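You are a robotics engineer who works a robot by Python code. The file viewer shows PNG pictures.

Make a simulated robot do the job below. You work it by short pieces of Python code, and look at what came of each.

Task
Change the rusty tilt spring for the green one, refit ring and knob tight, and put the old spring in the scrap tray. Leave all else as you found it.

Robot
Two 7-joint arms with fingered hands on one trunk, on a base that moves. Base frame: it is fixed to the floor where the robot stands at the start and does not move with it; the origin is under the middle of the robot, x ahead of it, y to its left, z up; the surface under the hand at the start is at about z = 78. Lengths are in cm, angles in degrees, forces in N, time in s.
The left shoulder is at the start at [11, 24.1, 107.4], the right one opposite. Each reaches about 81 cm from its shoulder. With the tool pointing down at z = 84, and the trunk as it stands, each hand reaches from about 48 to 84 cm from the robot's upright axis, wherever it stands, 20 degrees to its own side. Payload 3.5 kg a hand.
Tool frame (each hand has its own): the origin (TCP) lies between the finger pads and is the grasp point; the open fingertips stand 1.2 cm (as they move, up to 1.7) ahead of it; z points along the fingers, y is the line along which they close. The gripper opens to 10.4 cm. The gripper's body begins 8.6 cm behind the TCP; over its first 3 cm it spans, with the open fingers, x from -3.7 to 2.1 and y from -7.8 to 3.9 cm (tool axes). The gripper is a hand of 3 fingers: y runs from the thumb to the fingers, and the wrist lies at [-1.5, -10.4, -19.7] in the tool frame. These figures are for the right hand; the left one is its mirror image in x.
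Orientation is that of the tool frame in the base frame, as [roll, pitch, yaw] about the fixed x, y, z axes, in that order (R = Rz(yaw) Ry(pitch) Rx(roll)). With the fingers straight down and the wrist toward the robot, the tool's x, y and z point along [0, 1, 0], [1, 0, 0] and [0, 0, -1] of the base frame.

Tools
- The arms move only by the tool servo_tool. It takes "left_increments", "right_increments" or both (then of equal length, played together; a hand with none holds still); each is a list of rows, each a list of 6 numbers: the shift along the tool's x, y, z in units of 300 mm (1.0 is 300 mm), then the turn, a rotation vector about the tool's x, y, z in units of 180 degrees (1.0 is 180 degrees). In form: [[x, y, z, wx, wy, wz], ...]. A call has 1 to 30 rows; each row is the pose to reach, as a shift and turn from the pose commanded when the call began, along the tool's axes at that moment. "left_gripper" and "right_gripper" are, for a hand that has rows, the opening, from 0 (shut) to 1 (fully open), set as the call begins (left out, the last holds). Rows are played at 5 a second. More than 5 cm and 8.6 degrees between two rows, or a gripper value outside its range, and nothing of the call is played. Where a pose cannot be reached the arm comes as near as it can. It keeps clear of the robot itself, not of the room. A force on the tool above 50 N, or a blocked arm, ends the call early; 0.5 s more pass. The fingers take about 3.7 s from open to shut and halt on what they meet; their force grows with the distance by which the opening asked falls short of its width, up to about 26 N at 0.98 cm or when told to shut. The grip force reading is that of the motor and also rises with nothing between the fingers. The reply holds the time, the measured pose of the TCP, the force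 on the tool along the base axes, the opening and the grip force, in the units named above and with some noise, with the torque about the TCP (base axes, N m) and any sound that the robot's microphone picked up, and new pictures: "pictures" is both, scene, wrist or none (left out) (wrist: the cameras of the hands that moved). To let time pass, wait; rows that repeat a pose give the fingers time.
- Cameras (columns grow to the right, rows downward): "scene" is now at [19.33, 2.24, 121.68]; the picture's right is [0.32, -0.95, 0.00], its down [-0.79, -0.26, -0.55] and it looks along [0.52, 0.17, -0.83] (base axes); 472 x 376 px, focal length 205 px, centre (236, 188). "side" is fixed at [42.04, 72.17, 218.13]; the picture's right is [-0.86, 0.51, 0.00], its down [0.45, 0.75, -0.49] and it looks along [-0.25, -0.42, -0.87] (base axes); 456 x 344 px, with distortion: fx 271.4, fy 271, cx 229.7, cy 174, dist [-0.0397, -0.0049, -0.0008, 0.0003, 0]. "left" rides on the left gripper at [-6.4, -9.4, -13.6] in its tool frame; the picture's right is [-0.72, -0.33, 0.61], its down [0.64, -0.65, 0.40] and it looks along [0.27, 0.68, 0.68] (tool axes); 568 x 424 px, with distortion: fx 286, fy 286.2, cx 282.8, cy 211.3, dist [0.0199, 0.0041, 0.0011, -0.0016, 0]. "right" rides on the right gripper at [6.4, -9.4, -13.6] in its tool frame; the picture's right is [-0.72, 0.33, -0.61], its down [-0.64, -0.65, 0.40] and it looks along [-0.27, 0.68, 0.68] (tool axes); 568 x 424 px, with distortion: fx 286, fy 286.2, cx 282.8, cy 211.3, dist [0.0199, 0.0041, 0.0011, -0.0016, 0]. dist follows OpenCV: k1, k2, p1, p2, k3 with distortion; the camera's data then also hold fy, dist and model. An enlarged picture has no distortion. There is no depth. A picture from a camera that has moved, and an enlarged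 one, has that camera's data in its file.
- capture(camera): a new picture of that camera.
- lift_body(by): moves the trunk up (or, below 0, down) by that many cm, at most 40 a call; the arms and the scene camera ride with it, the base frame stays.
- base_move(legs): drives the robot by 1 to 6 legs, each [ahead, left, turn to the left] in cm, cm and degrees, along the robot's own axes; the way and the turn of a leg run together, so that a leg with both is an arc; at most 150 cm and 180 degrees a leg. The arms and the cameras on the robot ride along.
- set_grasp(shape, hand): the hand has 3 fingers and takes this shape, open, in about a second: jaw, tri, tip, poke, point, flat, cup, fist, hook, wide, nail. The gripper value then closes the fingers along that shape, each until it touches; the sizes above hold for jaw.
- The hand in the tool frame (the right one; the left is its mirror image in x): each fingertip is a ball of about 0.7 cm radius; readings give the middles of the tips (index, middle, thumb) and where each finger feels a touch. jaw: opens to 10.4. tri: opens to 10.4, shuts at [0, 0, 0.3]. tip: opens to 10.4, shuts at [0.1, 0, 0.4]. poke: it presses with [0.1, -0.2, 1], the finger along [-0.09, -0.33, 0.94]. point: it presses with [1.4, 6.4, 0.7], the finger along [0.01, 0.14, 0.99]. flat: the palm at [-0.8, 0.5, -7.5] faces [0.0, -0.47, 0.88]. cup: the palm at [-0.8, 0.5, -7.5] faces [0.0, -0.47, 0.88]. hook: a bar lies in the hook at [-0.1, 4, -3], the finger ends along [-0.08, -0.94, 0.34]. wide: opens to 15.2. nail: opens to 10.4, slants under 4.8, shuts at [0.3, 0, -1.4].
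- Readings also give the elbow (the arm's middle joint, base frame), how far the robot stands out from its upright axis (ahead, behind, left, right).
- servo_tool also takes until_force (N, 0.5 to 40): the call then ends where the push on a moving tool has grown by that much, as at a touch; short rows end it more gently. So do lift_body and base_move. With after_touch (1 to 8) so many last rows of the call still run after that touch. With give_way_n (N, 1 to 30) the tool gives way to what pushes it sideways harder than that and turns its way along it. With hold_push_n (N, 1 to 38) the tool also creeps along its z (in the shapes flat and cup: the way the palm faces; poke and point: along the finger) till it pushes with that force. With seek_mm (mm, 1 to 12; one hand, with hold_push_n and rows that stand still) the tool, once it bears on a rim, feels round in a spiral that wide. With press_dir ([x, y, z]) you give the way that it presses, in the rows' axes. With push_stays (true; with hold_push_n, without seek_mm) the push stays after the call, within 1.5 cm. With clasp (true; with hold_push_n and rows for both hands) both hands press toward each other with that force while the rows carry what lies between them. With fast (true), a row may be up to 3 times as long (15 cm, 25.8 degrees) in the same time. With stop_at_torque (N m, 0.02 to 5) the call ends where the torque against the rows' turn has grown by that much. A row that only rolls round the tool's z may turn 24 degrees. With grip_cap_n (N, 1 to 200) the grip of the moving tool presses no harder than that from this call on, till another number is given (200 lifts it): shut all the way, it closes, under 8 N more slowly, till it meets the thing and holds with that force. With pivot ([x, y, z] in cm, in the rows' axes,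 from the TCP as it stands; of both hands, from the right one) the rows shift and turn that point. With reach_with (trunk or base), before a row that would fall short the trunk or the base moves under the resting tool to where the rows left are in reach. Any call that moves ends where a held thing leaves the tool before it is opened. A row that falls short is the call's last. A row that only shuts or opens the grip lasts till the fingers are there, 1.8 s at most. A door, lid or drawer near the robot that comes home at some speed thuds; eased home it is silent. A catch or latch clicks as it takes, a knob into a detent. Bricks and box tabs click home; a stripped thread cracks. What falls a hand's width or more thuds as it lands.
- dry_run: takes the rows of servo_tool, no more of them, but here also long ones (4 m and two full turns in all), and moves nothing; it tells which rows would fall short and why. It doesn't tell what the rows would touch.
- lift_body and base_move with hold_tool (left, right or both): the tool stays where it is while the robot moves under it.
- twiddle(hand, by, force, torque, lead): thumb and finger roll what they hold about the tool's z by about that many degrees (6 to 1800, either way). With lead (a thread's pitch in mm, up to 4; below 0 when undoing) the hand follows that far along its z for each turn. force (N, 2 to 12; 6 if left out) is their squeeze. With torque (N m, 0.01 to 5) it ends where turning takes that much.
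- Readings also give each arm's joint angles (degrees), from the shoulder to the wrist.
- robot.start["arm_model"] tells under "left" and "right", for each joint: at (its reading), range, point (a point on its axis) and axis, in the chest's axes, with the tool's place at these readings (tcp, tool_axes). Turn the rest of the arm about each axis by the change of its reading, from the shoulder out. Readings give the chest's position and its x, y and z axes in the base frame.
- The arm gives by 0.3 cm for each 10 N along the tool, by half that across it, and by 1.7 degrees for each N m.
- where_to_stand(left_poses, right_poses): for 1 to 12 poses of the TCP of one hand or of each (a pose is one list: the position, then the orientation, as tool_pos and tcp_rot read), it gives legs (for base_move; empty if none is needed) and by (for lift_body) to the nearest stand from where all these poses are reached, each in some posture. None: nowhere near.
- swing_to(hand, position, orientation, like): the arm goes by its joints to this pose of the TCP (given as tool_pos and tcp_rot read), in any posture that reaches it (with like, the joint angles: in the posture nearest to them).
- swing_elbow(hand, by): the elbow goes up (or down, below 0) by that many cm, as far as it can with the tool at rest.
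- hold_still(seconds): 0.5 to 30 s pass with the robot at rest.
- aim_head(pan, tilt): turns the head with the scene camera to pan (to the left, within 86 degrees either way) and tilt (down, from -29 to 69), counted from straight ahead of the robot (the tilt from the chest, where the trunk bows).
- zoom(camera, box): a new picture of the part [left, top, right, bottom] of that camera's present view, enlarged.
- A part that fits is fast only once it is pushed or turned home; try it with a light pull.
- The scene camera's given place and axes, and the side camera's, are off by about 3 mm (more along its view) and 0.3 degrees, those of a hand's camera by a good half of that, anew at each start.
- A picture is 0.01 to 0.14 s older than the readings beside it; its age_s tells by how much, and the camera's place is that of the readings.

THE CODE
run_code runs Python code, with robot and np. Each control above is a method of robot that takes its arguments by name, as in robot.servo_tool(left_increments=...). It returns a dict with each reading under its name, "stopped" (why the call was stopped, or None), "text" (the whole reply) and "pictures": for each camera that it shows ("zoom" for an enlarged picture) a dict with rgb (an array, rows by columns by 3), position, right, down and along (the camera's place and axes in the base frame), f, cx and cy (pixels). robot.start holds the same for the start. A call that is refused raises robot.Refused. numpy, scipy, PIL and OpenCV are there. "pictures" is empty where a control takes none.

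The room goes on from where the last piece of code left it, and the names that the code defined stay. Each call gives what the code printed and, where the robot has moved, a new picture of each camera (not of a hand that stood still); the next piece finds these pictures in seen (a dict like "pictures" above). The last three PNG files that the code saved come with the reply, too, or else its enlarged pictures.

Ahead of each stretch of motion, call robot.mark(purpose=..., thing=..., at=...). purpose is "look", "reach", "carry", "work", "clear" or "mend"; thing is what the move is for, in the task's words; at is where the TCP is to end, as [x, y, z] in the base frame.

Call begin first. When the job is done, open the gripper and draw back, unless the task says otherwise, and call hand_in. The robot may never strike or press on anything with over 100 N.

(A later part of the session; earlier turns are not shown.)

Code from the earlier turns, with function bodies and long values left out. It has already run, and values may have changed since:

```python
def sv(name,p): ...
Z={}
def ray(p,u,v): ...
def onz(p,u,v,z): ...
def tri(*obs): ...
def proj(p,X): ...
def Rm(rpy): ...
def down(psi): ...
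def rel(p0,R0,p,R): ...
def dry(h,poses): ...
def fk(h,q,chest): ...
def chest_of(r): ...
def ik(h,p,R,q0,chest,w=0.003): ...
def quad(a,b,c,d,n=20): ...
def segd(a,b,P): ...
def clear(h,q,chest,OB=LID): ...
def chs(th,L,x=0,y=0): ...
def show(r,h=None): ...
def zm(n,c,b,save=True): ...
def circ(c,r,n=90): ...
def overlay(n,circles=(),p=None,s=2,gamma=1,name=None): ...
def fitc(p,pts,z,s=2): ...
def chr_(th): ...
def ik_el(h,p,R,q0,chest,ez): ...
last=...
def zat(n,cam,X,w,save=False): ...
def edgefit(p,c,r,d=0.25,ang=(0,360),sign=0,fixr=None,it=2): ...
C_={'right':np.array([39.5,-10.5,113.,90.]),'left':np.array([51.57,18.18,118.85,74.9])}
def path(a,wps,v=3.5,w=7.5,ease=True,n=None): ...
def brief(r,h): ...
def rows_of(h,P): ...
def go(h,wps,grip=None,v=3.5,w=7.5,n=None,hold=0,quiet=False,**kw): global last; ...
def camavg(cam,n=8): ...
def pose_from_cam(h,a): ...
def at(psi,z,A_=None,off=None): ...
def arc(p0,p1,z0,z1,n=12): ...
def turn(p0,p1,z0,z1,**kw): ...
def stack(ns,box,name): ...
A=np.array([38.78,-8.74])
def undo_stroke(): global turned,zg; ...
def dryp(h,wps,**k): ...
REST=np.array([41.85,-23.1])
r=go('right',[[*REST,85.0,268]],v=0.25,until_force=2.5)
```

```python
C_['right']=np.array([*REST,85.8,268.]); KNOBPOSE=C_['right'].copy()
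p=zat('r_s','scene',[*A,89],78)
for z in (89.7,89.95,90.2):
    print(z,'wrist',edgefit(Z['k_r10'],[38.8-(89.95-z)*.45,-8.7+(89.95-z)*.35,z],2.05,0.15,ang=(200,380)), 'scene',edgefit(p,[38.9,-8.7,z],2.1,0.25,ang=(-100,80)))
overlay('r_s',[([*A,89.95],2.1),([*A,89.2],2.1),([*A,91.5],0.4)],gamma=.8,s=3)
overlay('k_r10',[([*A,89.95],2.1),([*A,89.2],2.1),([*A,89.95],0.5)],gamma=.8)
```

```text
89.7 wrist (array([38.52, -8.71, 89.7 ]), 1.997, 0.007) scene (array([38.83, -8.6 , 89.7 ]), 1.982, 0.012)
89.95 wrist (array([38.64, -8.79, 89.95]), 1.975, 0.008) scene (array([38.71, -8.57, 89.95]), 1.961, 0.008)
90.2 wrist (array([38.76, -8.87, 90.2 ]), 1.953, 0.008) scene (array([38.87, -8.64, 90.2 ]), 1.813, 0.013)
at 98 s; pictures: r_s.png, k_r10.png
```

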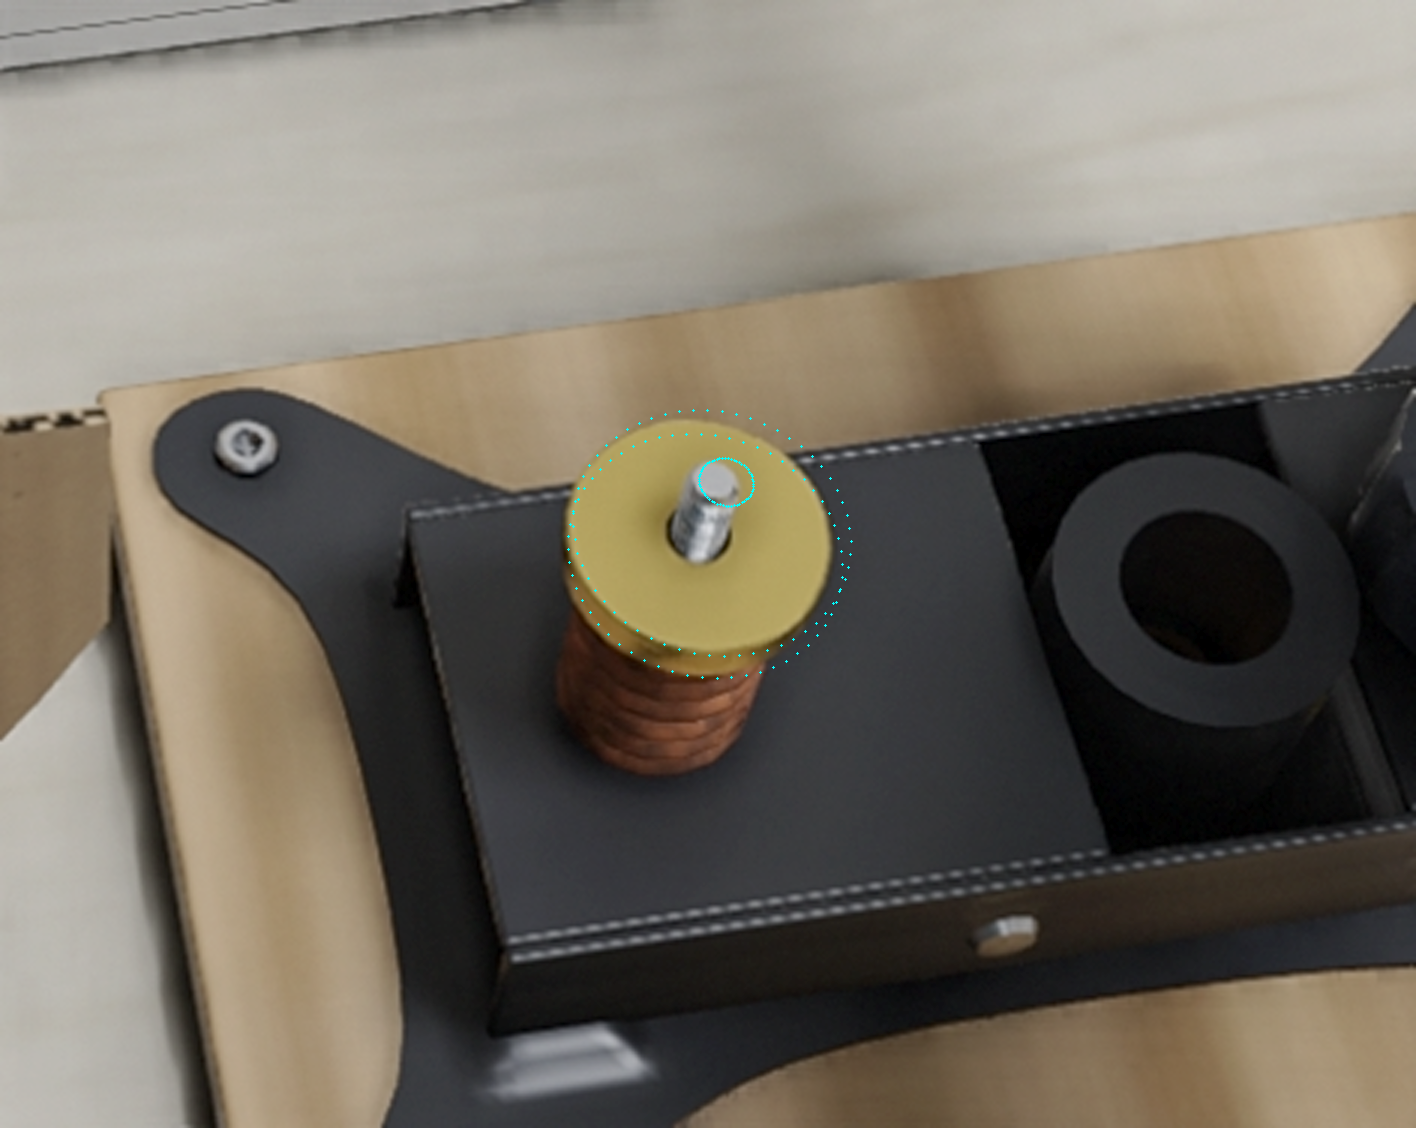

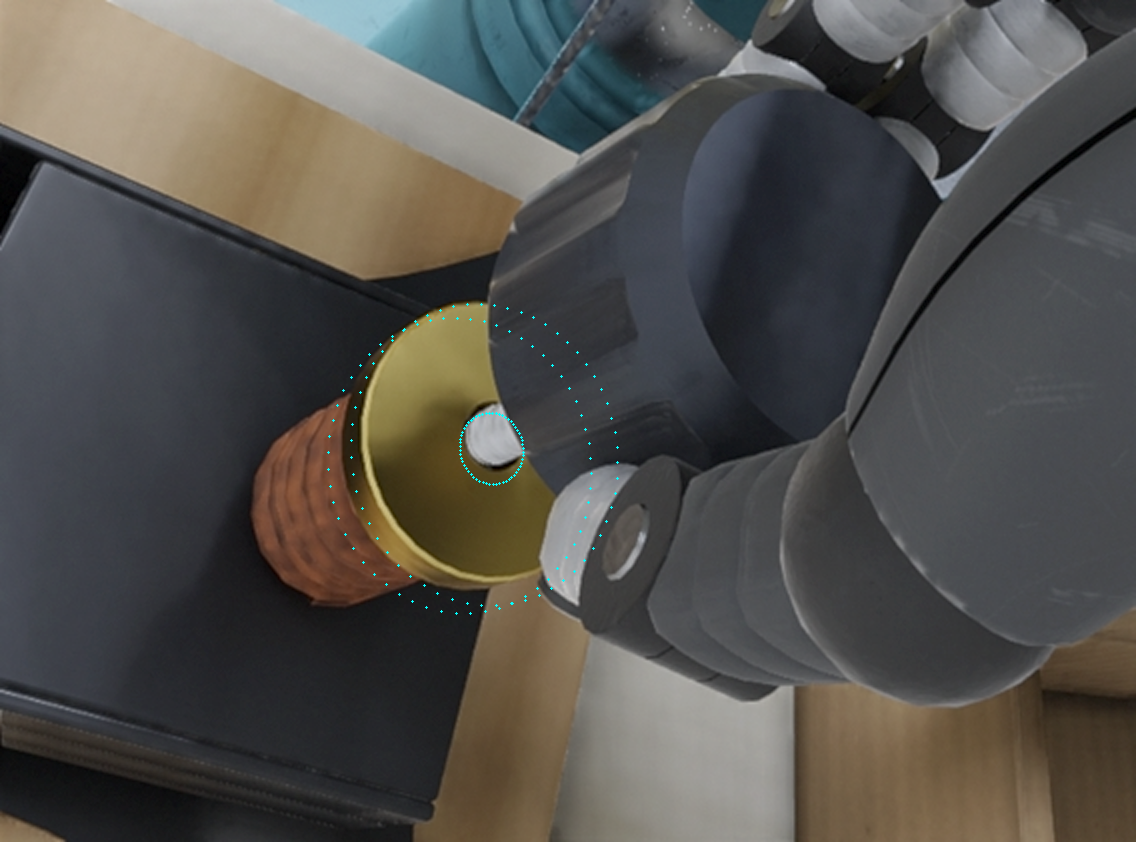

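```python
robot.mark(purpose='clear',thing='knob',at=[*REST,90.5])
r=go('right',[C_['right']],grip=0.58)
p=zat('f_r4','right',[*REST,85],260); overlay('f_r4',[],gamma=.7)
A=np.array([38.76,-8.73]); OFF=np.array([0.11,0.05,0])
robot.mark(purpose='reach',thing='ring',at=at(205,89.9)[:3])
wps=[[*REST,90.3,266],[40.6,-16,95,235],at(207,94),at(205,90.2)]
if dryp('right',wps,v=2,w=7): r=go('right',wps,v=2,w=7)
p=zat('r_r1','right',[*A,89.5],200); overlay('r_r1',[([*A,89.9],2.0),([*A,89.1],2.0)],gamma=.7)
zat('r_s1','scene',[*A,89],78,True); print(r['right_fingertips'])
```

```text
t98.7 stop=None p[41.92, -23.09, 85.84] r[180.0, -0.2, -91.9] F[0.9, -0.4, 0.0] T[0.03, 0.0, 0.02] w5.98 gf0.1 el[27.11, -28.38, 115.57] q[76.1, -2.2, -100.7, 30.9, 101.7, -103.4, -158.8] {"right joints allow a turn about the tool's z of": [120.0, -20.0], 'right_mean force': [0.02, -0.07, 0.52]}
13 every row is in reach
t101.8 stop=None p[38.5, -8.72, 90.27] r[-179.9, 0.0, -154.9] F[0.8, -0.3, -0.2] T[0.02, 0.02, 0.02] w6.0 gf0.0 el[24.72, -36.46, 115.74] q[74.8, 14.3, -91.0, 77.0, 108.5, -67.6, -76.4] {"right joints allow a turn about the tool's z of": [220.0, -110.0]}
[[0.6, 3.7, 0.38], [-1.05, 3.64, 0.29], [0.02, -3.79, 0.26]]
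at 102 s; pictures: scene, right, side, f_r4.png, r_r1.png, r_s1.png
```

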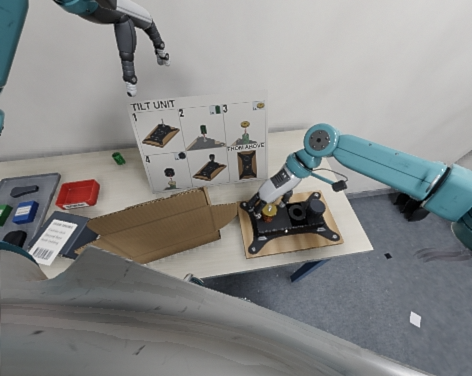

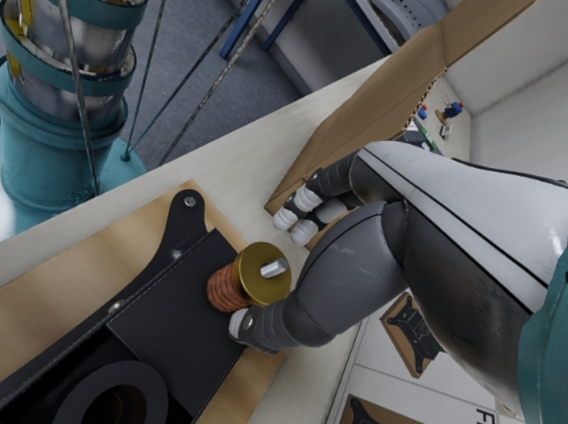

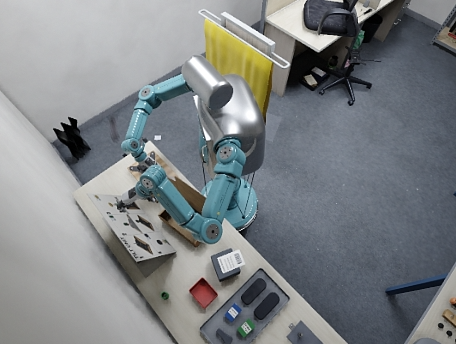

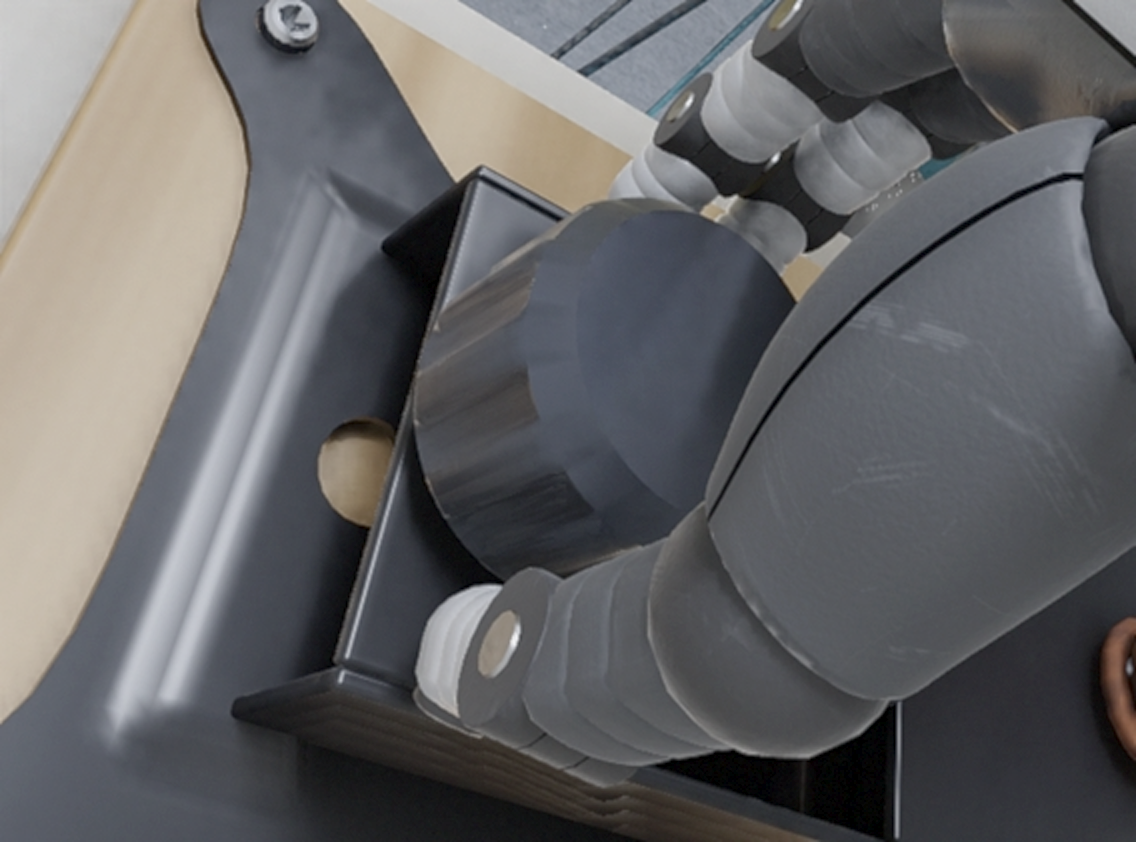

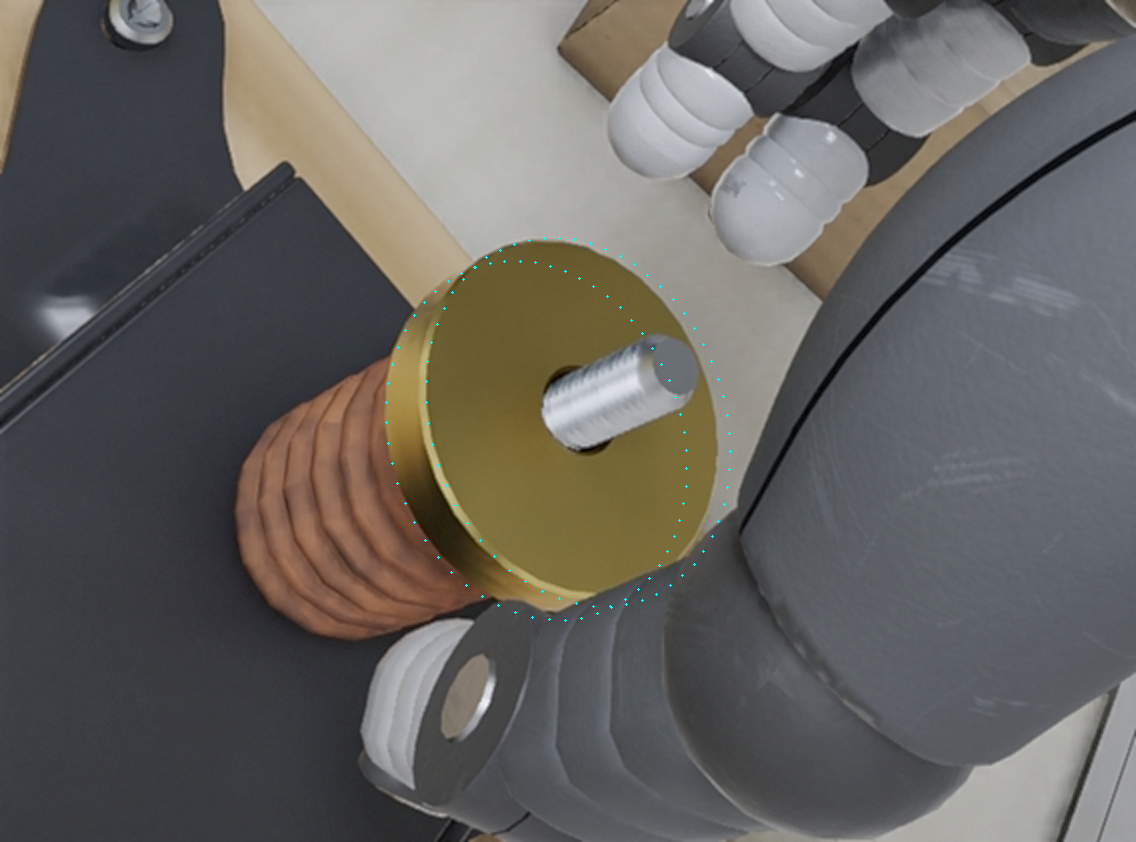

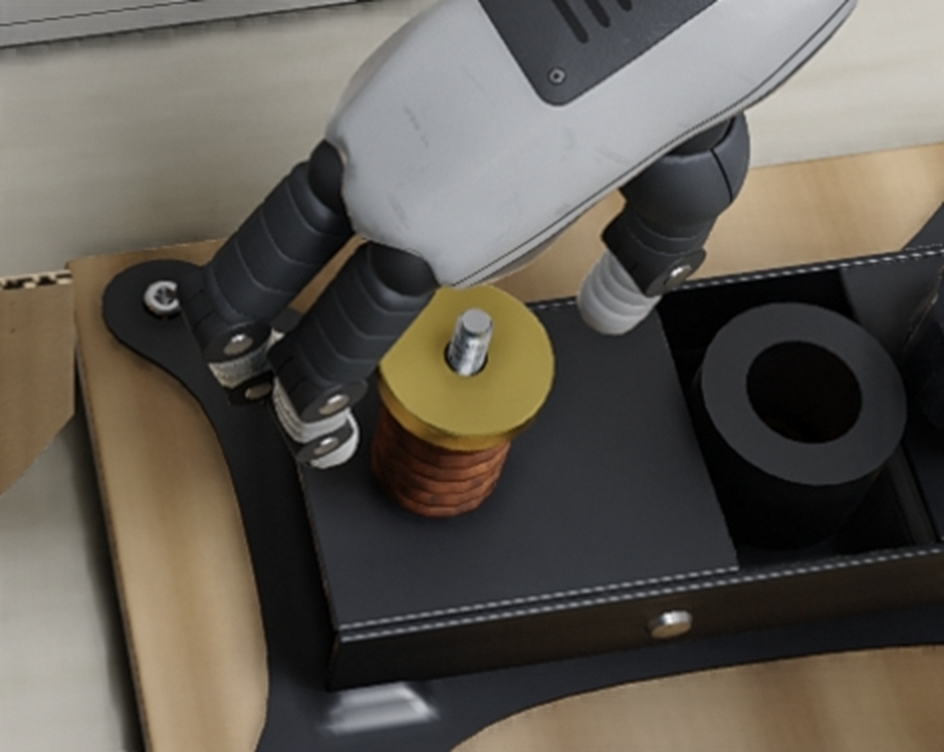

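```python
print('hole',tri((Z['r_r1'],579/2,411/2),(Z['r_s1'],467/2,356/2),(Z['k_r10'],495/2,437/2)),'stud top',tri((Z['r_r1'],676/2,366/2),(Z['r_s1'],476/2,321/2)))
for z in (89.7,89.9,90.1): print(edgefit(Z['r_r1'],[38.68,-8.77-(z-89.9)*.8,z],1.96,0.12,ang=(30,170)))
A=np.array([38.80,-8.73])
r=go('right',[at(205,89.82)],grip=0.27,grip_cap_n=10,hold=8); print(r['right_fingertips'])
p=zat('r_r2','right',[*A,89.5],200); overlay('r_r2',[],gamma=.7)
zat('r_s2','scene',[*A,89],78,True);
```

```text
hole (array([38.68, -8.7 , 89.88]), [0.08, 0.14, 0.11]) stud top (array([38.77, -8.6 , 91.42]), [0.07, 0.07])
(array([38.7 , -8.65, 89.7 ]), 1.952, 0.005)
(array([38.68, -8.81, 89.9 ]), 1.924, 0.005)
(array([38.65, -8.97, 90.1 ]), 1.894, 0.006)
t103.6 stop=None p[38.54, -8.71, 89.68] r[-180.0, -0.1, -154.8] F[-0.2, -0.2, 0.5] T[-0.01, -0.02, -0.03] w3.3 gf10.1 el[24.46, -36.22, 115.25] q[74.5, 14.2, -91.0, 76.7, 108.3, -67.5, -76.7] {"right joints allow a turn about the tool's z of": [220.0, -110.0], 'right_mean force': [-0.15, -0.2, 0.21], 'right_touch': [[0.6, 1.84, 0.4], [-0.84, 1.74, 0.33], [0.04, -2.01, 0.35]]}
[[0.6, 2.21, 0.41], [-1.19, 2.12, 0.31], [-0.02, -2.66, 0.29]]
at 104 s; pictures: scene, right, side, r_r2.png, r_s2.png
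```

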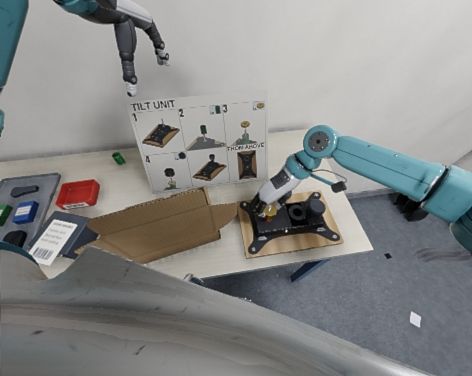

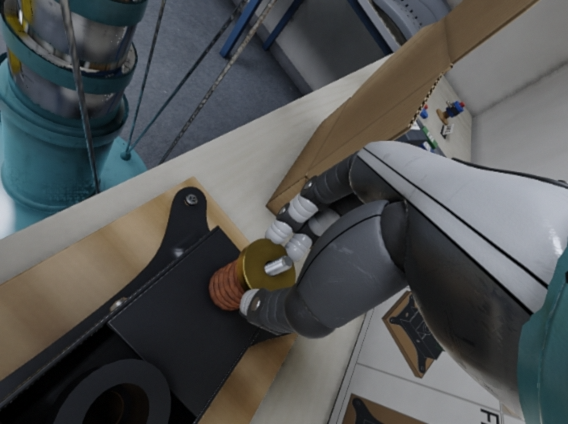

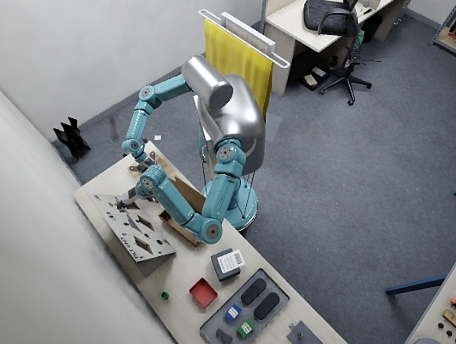

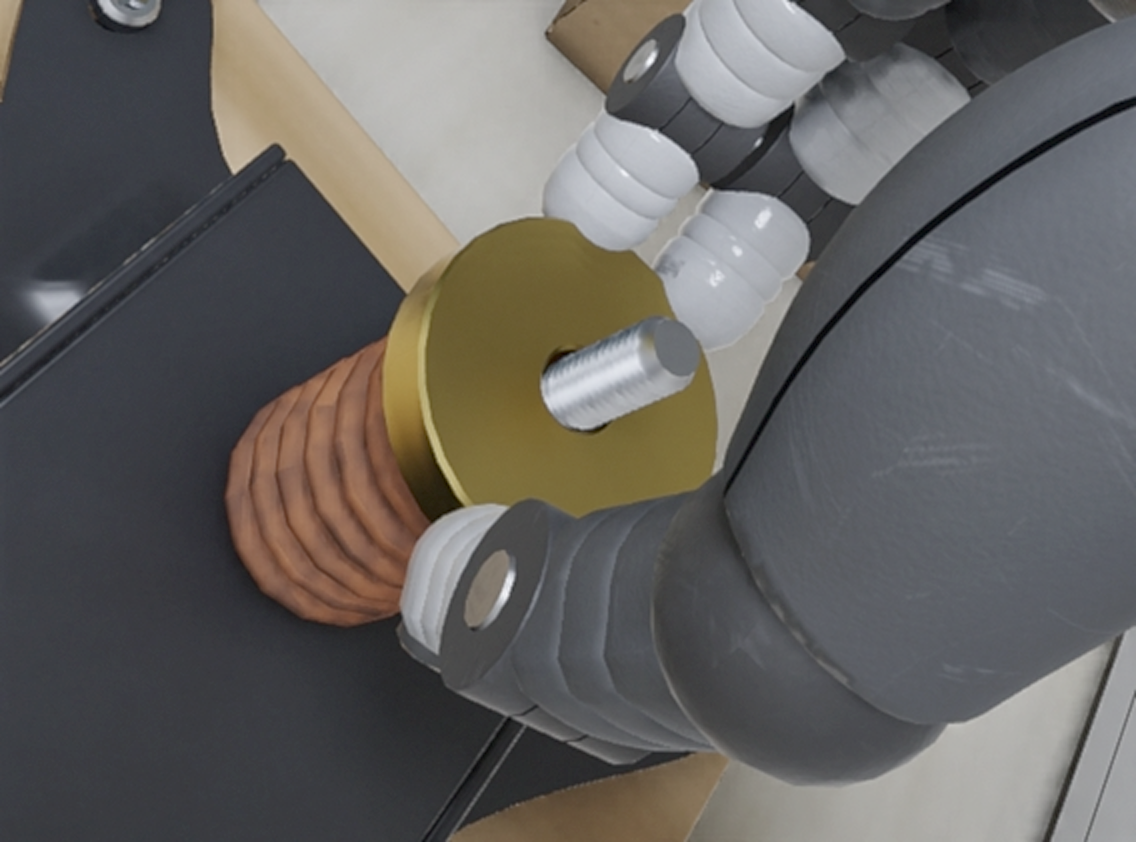

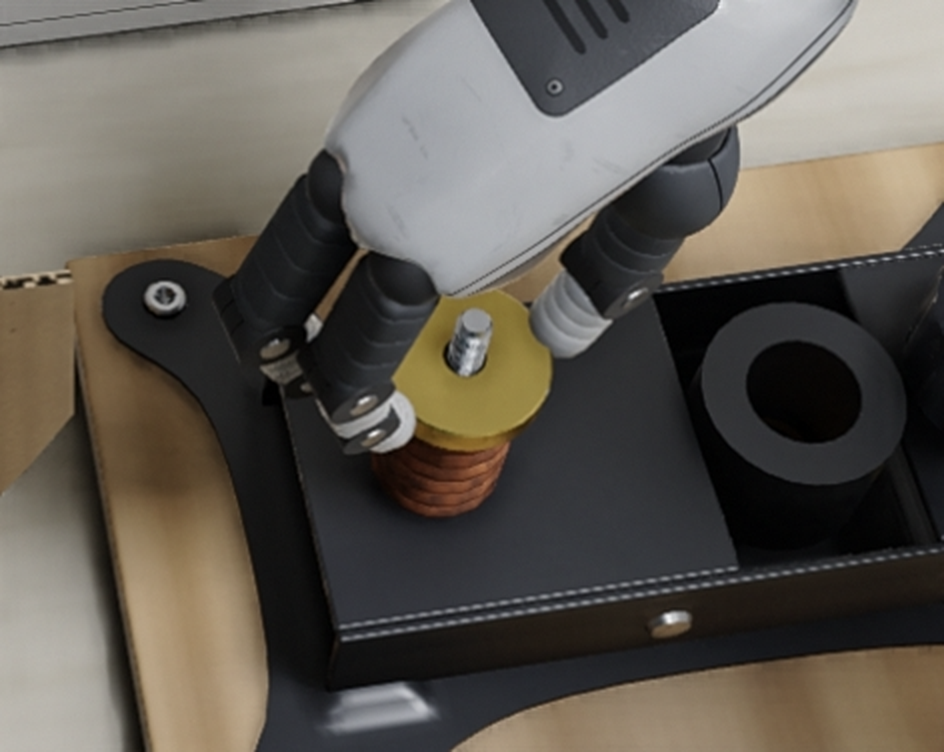

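```python
RINGPOSE=C_['right'].copy(); ringref=seen['right']
PARK=[43,-30,97,205]
robot.mark(purpose='carry',thing='ring',at=PARK[:3])
r=go('right',[RINGPOSE+[0,0,3.1,0]],v=0.45,until_force=6); print(r['right_fingertips'])
RBOX=[205,220,325,320]
zm('r_r3','right',RBOX); zat('r_s3','scene',[*A,89],78,True);
```

```text
t105.4 stop=None p[38.79, -8.6, 92.97] r[-180.0, -0.1, -154.8] F[0.7, -0.5, -0.6] T[0.03, -0.03, 0.0] w3.35 gf10.0 el[25.1, -36.88, 117.18] q[78.2, 15.3, -90.7, 80.1, 110.4, -68.6, -73.6] {"right joints allow a turn about the tool's z of": [210.0, -120.0], 'right_touch': [[0.59, 1.86, 0.39], [-0.86, 1.7, 0.36], [0.08, -1.96, 0.22]]}
[[0.65, 2.32, 0.38], [-1.19, 2.12, 0.31], [-0.02, -2.66, 0.29]]
at 105 s; pictures: scene, right, side, r_r3.png, r_s3.png
```

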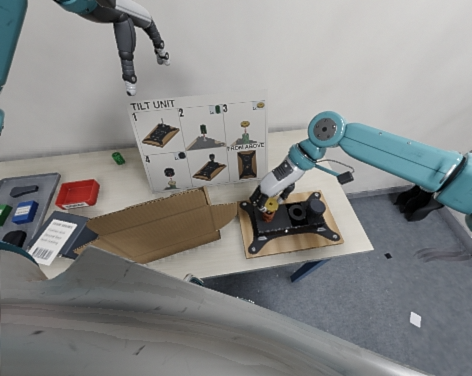

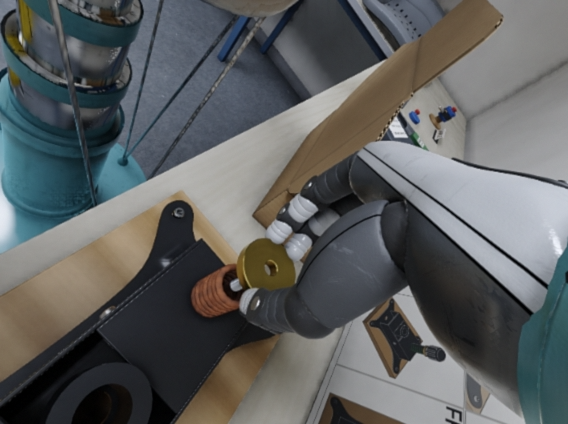

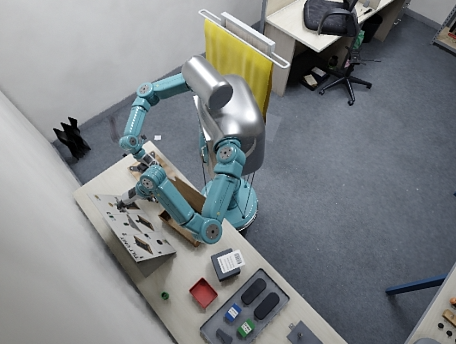

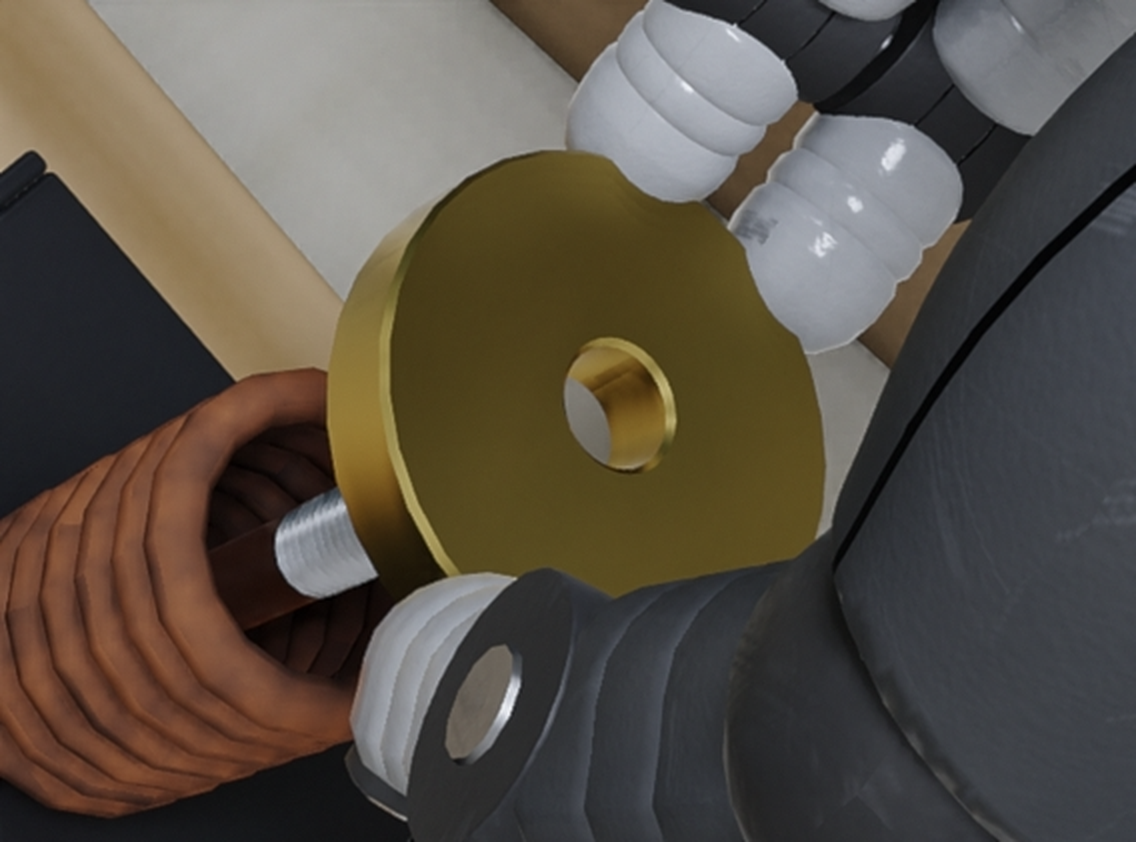

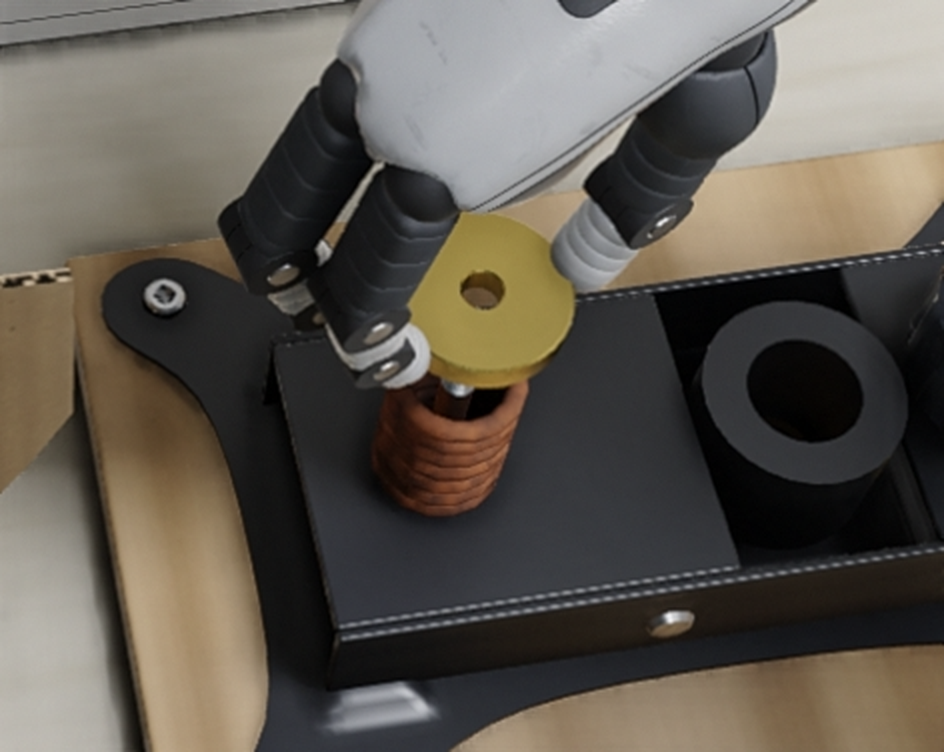

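```python
def both(PL,PR,dryonly=False,**kw):
    global last
    n=max(len(PL),len(PR)); pad=lambda P:np.vstack([P]+[P[-1:]]*(n-len(P)))
    PL,PR=pad(PL),pad(PR); a=dict(left_increments=rows_of('left',PL),right_increments=rows_of('right',PR))
    d=robot.dry_run(**a); print(n,d['text'].split('\n')[0])
    if dryonly or 'every row' not in d['text']: return None
    r=robot.servo_tool(**a,**kw); last=r
    if not r['stopped']: C_['left']=PL[-1].copy(); C_['right']=PR[-1].copy()
    brief(r,'left'); brief(r,'right'); return r
OFFL=np.array([-0.1,0.05,0])
robot.mark(purpose='reach',thing='rusty tilt spring',at=at(-55,87.9,off=OFFL)[:3])
PL=path(C_['left'],[[46,6,112,10],at(-55,101,off=OFFL)],v=3,w=8.2)
PR=path(C_['right'],[[39.3,-11,95.5,205],PARK],v=2.5)
ch=chest_of(last); q=last['left_joint angles']
for p_ in PL[::3]:
    q,e=ik('left',p_[:3],down(p_[3]),q,ch); print(p_,q.round(0),round(e,2),clear('left',q,ch).round(0))
r=both(PL,PR,left_gripper=0.55)
```

```text
[ 50.97  16.79 118.21  66.78] [  65.   57.  -25.  122.   69. -104.   37.] 0.0 [15. 20. 29. 26. 20.]
[ 48.98  12.38 115.88  42.43] [ 61.  53. -24. 122.  76. -97.  18.] 0.0 [14. 18. 24. 23. 17.]
[ 46.78   7.64 113.03  18.07] [ 59.  46. -27. 118.  83. -94.  -1.] 0.0 [12. 16. 20. 20. 14.]
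[ 44.35   2.57 109.7   -6.29] [ 59.  37. -33. 112.  87. -94. -21.] 0.0 [10. 14. 16. 17. 12.]
[ 41.65  -2.88 105.65 -30.64] [ 59.  26. -41. 103.  89. -97. -41.] 0.0 [ 9. 12. 14. 14. 11.]
[ 38.7   -8.68 101.   -55.  ] [  61.   13.  -50.   89.   89. -101.  -63.] 0.0 [ 7.  9. 15. 12. 10.]
16 every row is in reach
t109.1 stop=None p[38.64, -8.52, 100.97] r[179.9, 0.4, -55.3] F[-0.3, 0.8, 0.1] T[0.01, 0.01, 0.02] w5.72 gf0.0 el[37.69, 20.52, 111.53] q[62.8, 14.9, -53.9, 89.1, 91.4, -98.4, -63.3] {"left joints allow a turn about the tool's z of": [120.0, -130.0], "right joints allow a turn about the tool's z of": [240.0, -80.0]}
t109.1 stop=None p[43.09, -29.96, 96.69] r[-179.9, -0.1, -154.8] F[-0.5, -0.7, -0.1] T[0.02, 0.03, 0.04] w3.37 gf10.1 el[21.65, -43.8, 120.62] q[82.8, 29.6, -86.0, 60.6, 118.1, -90.0, -101.5] {"left joints allow a turn about the tool's z of": [120.0, -130.0], "right joints allow a turn about the tool's z of": [240.0, -80.0], 'right_touch': [[0.61, 1.87, 0.38], [-0.99, 1.73, 0.27], [0.11, -2.0, 0.3]]}
at 109 s; pictures: scene, right, left, side
```

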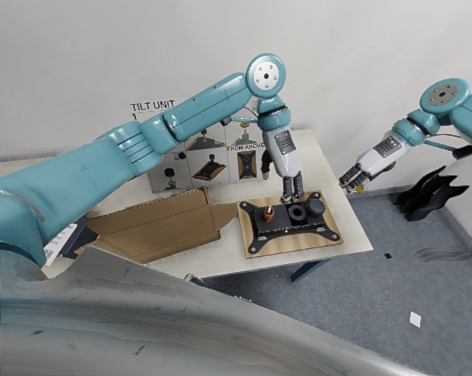

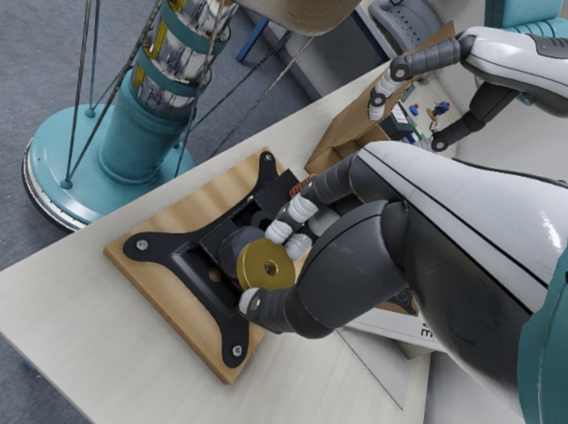

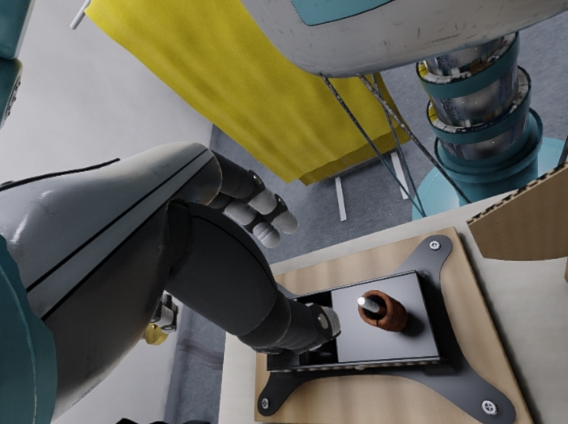

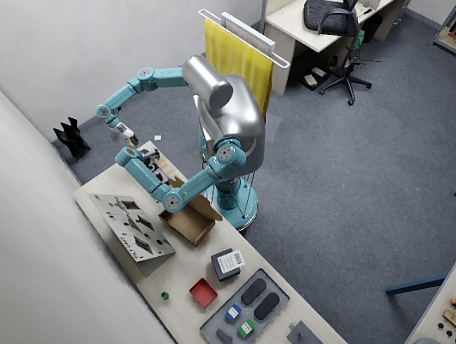

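```python
print(clear('left',last['left_joint angles'],chest_of(last)))
p=zat('o_l1','left',[*A,88],130); overlay('o_l1',[([*A,91.45],0.32),([*A,89.0],1.5),([*A,84.3],1.5)],gamma=.7)
r=robot.swing_elbow(hand='left',by=12); last=r; brief(r,'left')
print(clear('left',last['left_joint angles'],chest_of(last)))
q=last['left_joint angles']; ch=chest_of(last)
for z in (97,93,90,88):
    q,e=ik('left',np.array([*A,z]),down(-55),q,ch); print(z,q.round(0),round(e,2),clear('left',q,ch).round(1),fk('left',q,ch)[2][3])
```

```text
[ 8.26 10.27 15.27 12.11  9.64]
t110.5 stop=None p[38.64, -8.54, 100.93] r[-179.9, 0.4, -55.1] F[0.2, -0.5, -0.2] T[0.0, 0.02, 0.03] w5.72 gf0.0 el[40.94, 23.17, 123.78] q[91.4, 22.8, -94.7, 89.4, 121.8, -69.4, -71.4] {}
[17.13 18.59 15.24 12.02  9.55]
97 [ 87.  22. -96.  87. 119. -67. -74.] 0.0 [15.9 16.3 12.5 10.4  9.3] [ 41.22  22.66 121.7 ]
93 [ 83.  21. -98.  84. 117. -64. -78.] 0.0 [14.5 14.1 10.5  9.9  9.2] [ 40.86  22.14 119.57]
90 [ 80.  20. -99.  81. 116. -63. -80.] 0.0 [13.4 12.7  9.7  9.   9.1] [ 40.47  21.63 117.94]
88 [  78.   19. -100.   78.  116.  -62.  -82.] 0.0 [12.6 11.9  9.5  8.   9.4] [ 40.14  21.22 116.85]
at 110 s; pictures: scene, side, o_l1.png
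```

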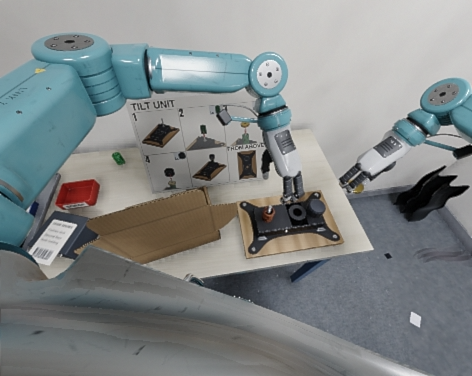

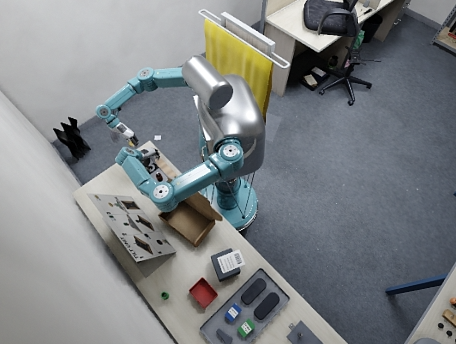

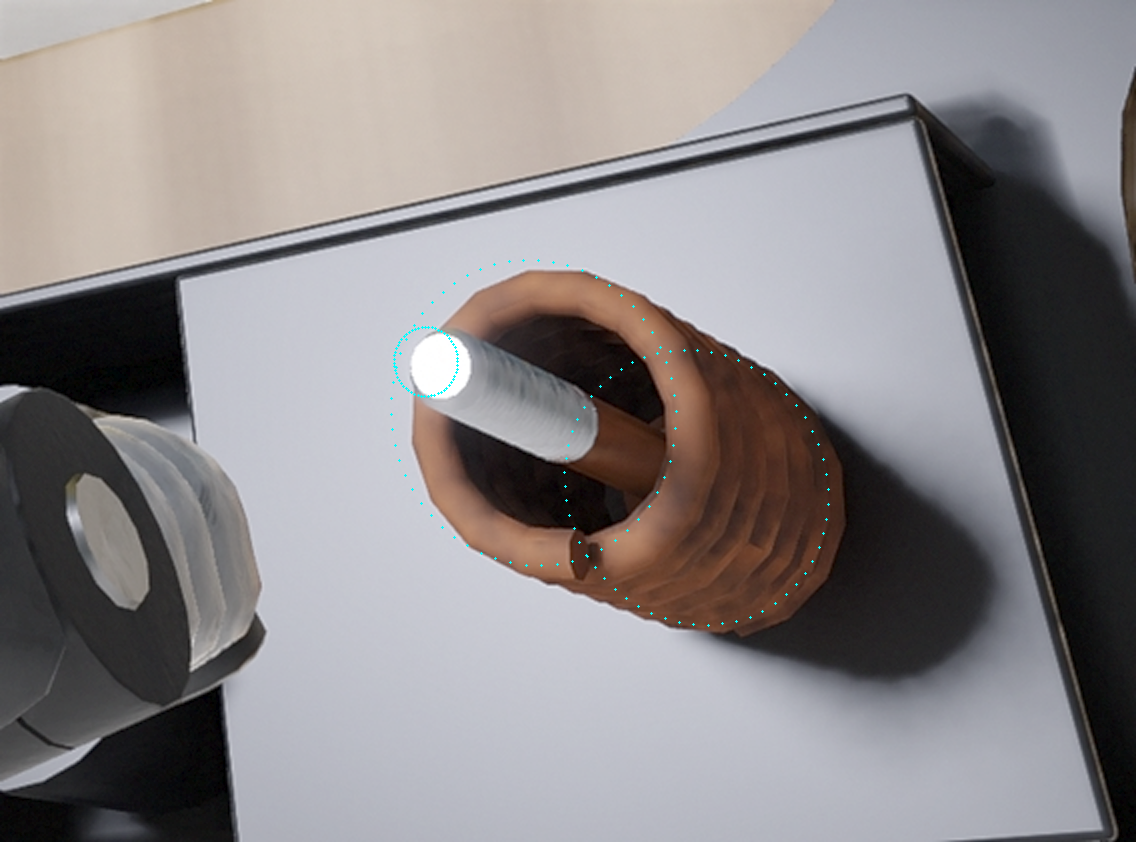

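```python
r=go('left',[at(-55,94,off=OFFL)],v=1.8); c_=clear('left',last['left_joint angles'],chest_of(last)); print(c_)
if c_[:2].min()>11 and not r['stopped']:
    r=go('left',[at(-55,87.8,off=OFFL)],v=1.3); print(clear('left',last['left_joint angles'],chest_of(last)))
    p=zat('o_l2','left',[*A,88],200); overlay('o_l2',[([*A,91.45],0.32),([*A,89.0],1.6),([*A,84.3],1.6)],gamma=.7)
    if not r['stopped'] and np.linalg.norm(r['left_contact_force'])<2.5:
        r=go('left',[C_['left']],grip=0.18,grip_cap_n=10); print(r['left_fingertips'])
        p=zat('o_l3','left',[*A,88],200); overlay('o_l3',[],gamma=.7)
```

```text
t111.6 stop=None p[38.6, -8.44, 93.87] r[-180.0, 0.4, -55.2] F[-0.9, -0.1, 0.3] T[0.0, 0.01, 0.01] w5.72 gf0.1 el[41.15, 22.37, 120.21] q[84.6, 21.3, -98.4, 85.4, 118.0, -64.7, -76.6] {"left joints allow a turn about the tool's z of": [120.0, -40.0]}
[14.94 14.49 10.62  9.73  8.91]
t113.1 stop=None p[38.48, -8.42, 87.74] r[-180.0, 0.4, -55.2] F[-0.2, -0.7, -0.3] T[-0.01, -0.03, 0.01] w5.72 gf0.1 el[39.93, 21.47, 117.07] q[78.2, 18.6, -100.6, 78.7, 115.7, -61.5, -82.3] {"left joints allow a turn about the tool's z of": [110.0, -40.0]}
[12.58 11.69  9.25  7.7   9.16]
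t114.5 stop=None p[38.49, -8.42, 87.73] r[-179.9, 0.4, -55.2] F[0.1, -0.7, -0.2] T[0.01, -0.01, -0.01] w2.42 gf7.1 el[39.93, 21.47, 117.07] q[78.2, 18.6, -100.6, 78.7, 115.7, -61.5, -82.3] {"left joints allow a turn about the tool's z of": [110.0, -40.0], 'left_mean force': [0.04, 0.2, 0.15], 'left_touch': [[-0.32, 1.47, 0.47], [0.95, 1.39, 0.44], [0.08, -1.56, 0.33]]}
[[-0.62, 1.75, 0.4], [1.12, 1.93, 0.46], [-0.01, -2.25, 0.27]]
at 115 s; pictures: scene, left, side, o_l2.png, o_l3.png
```

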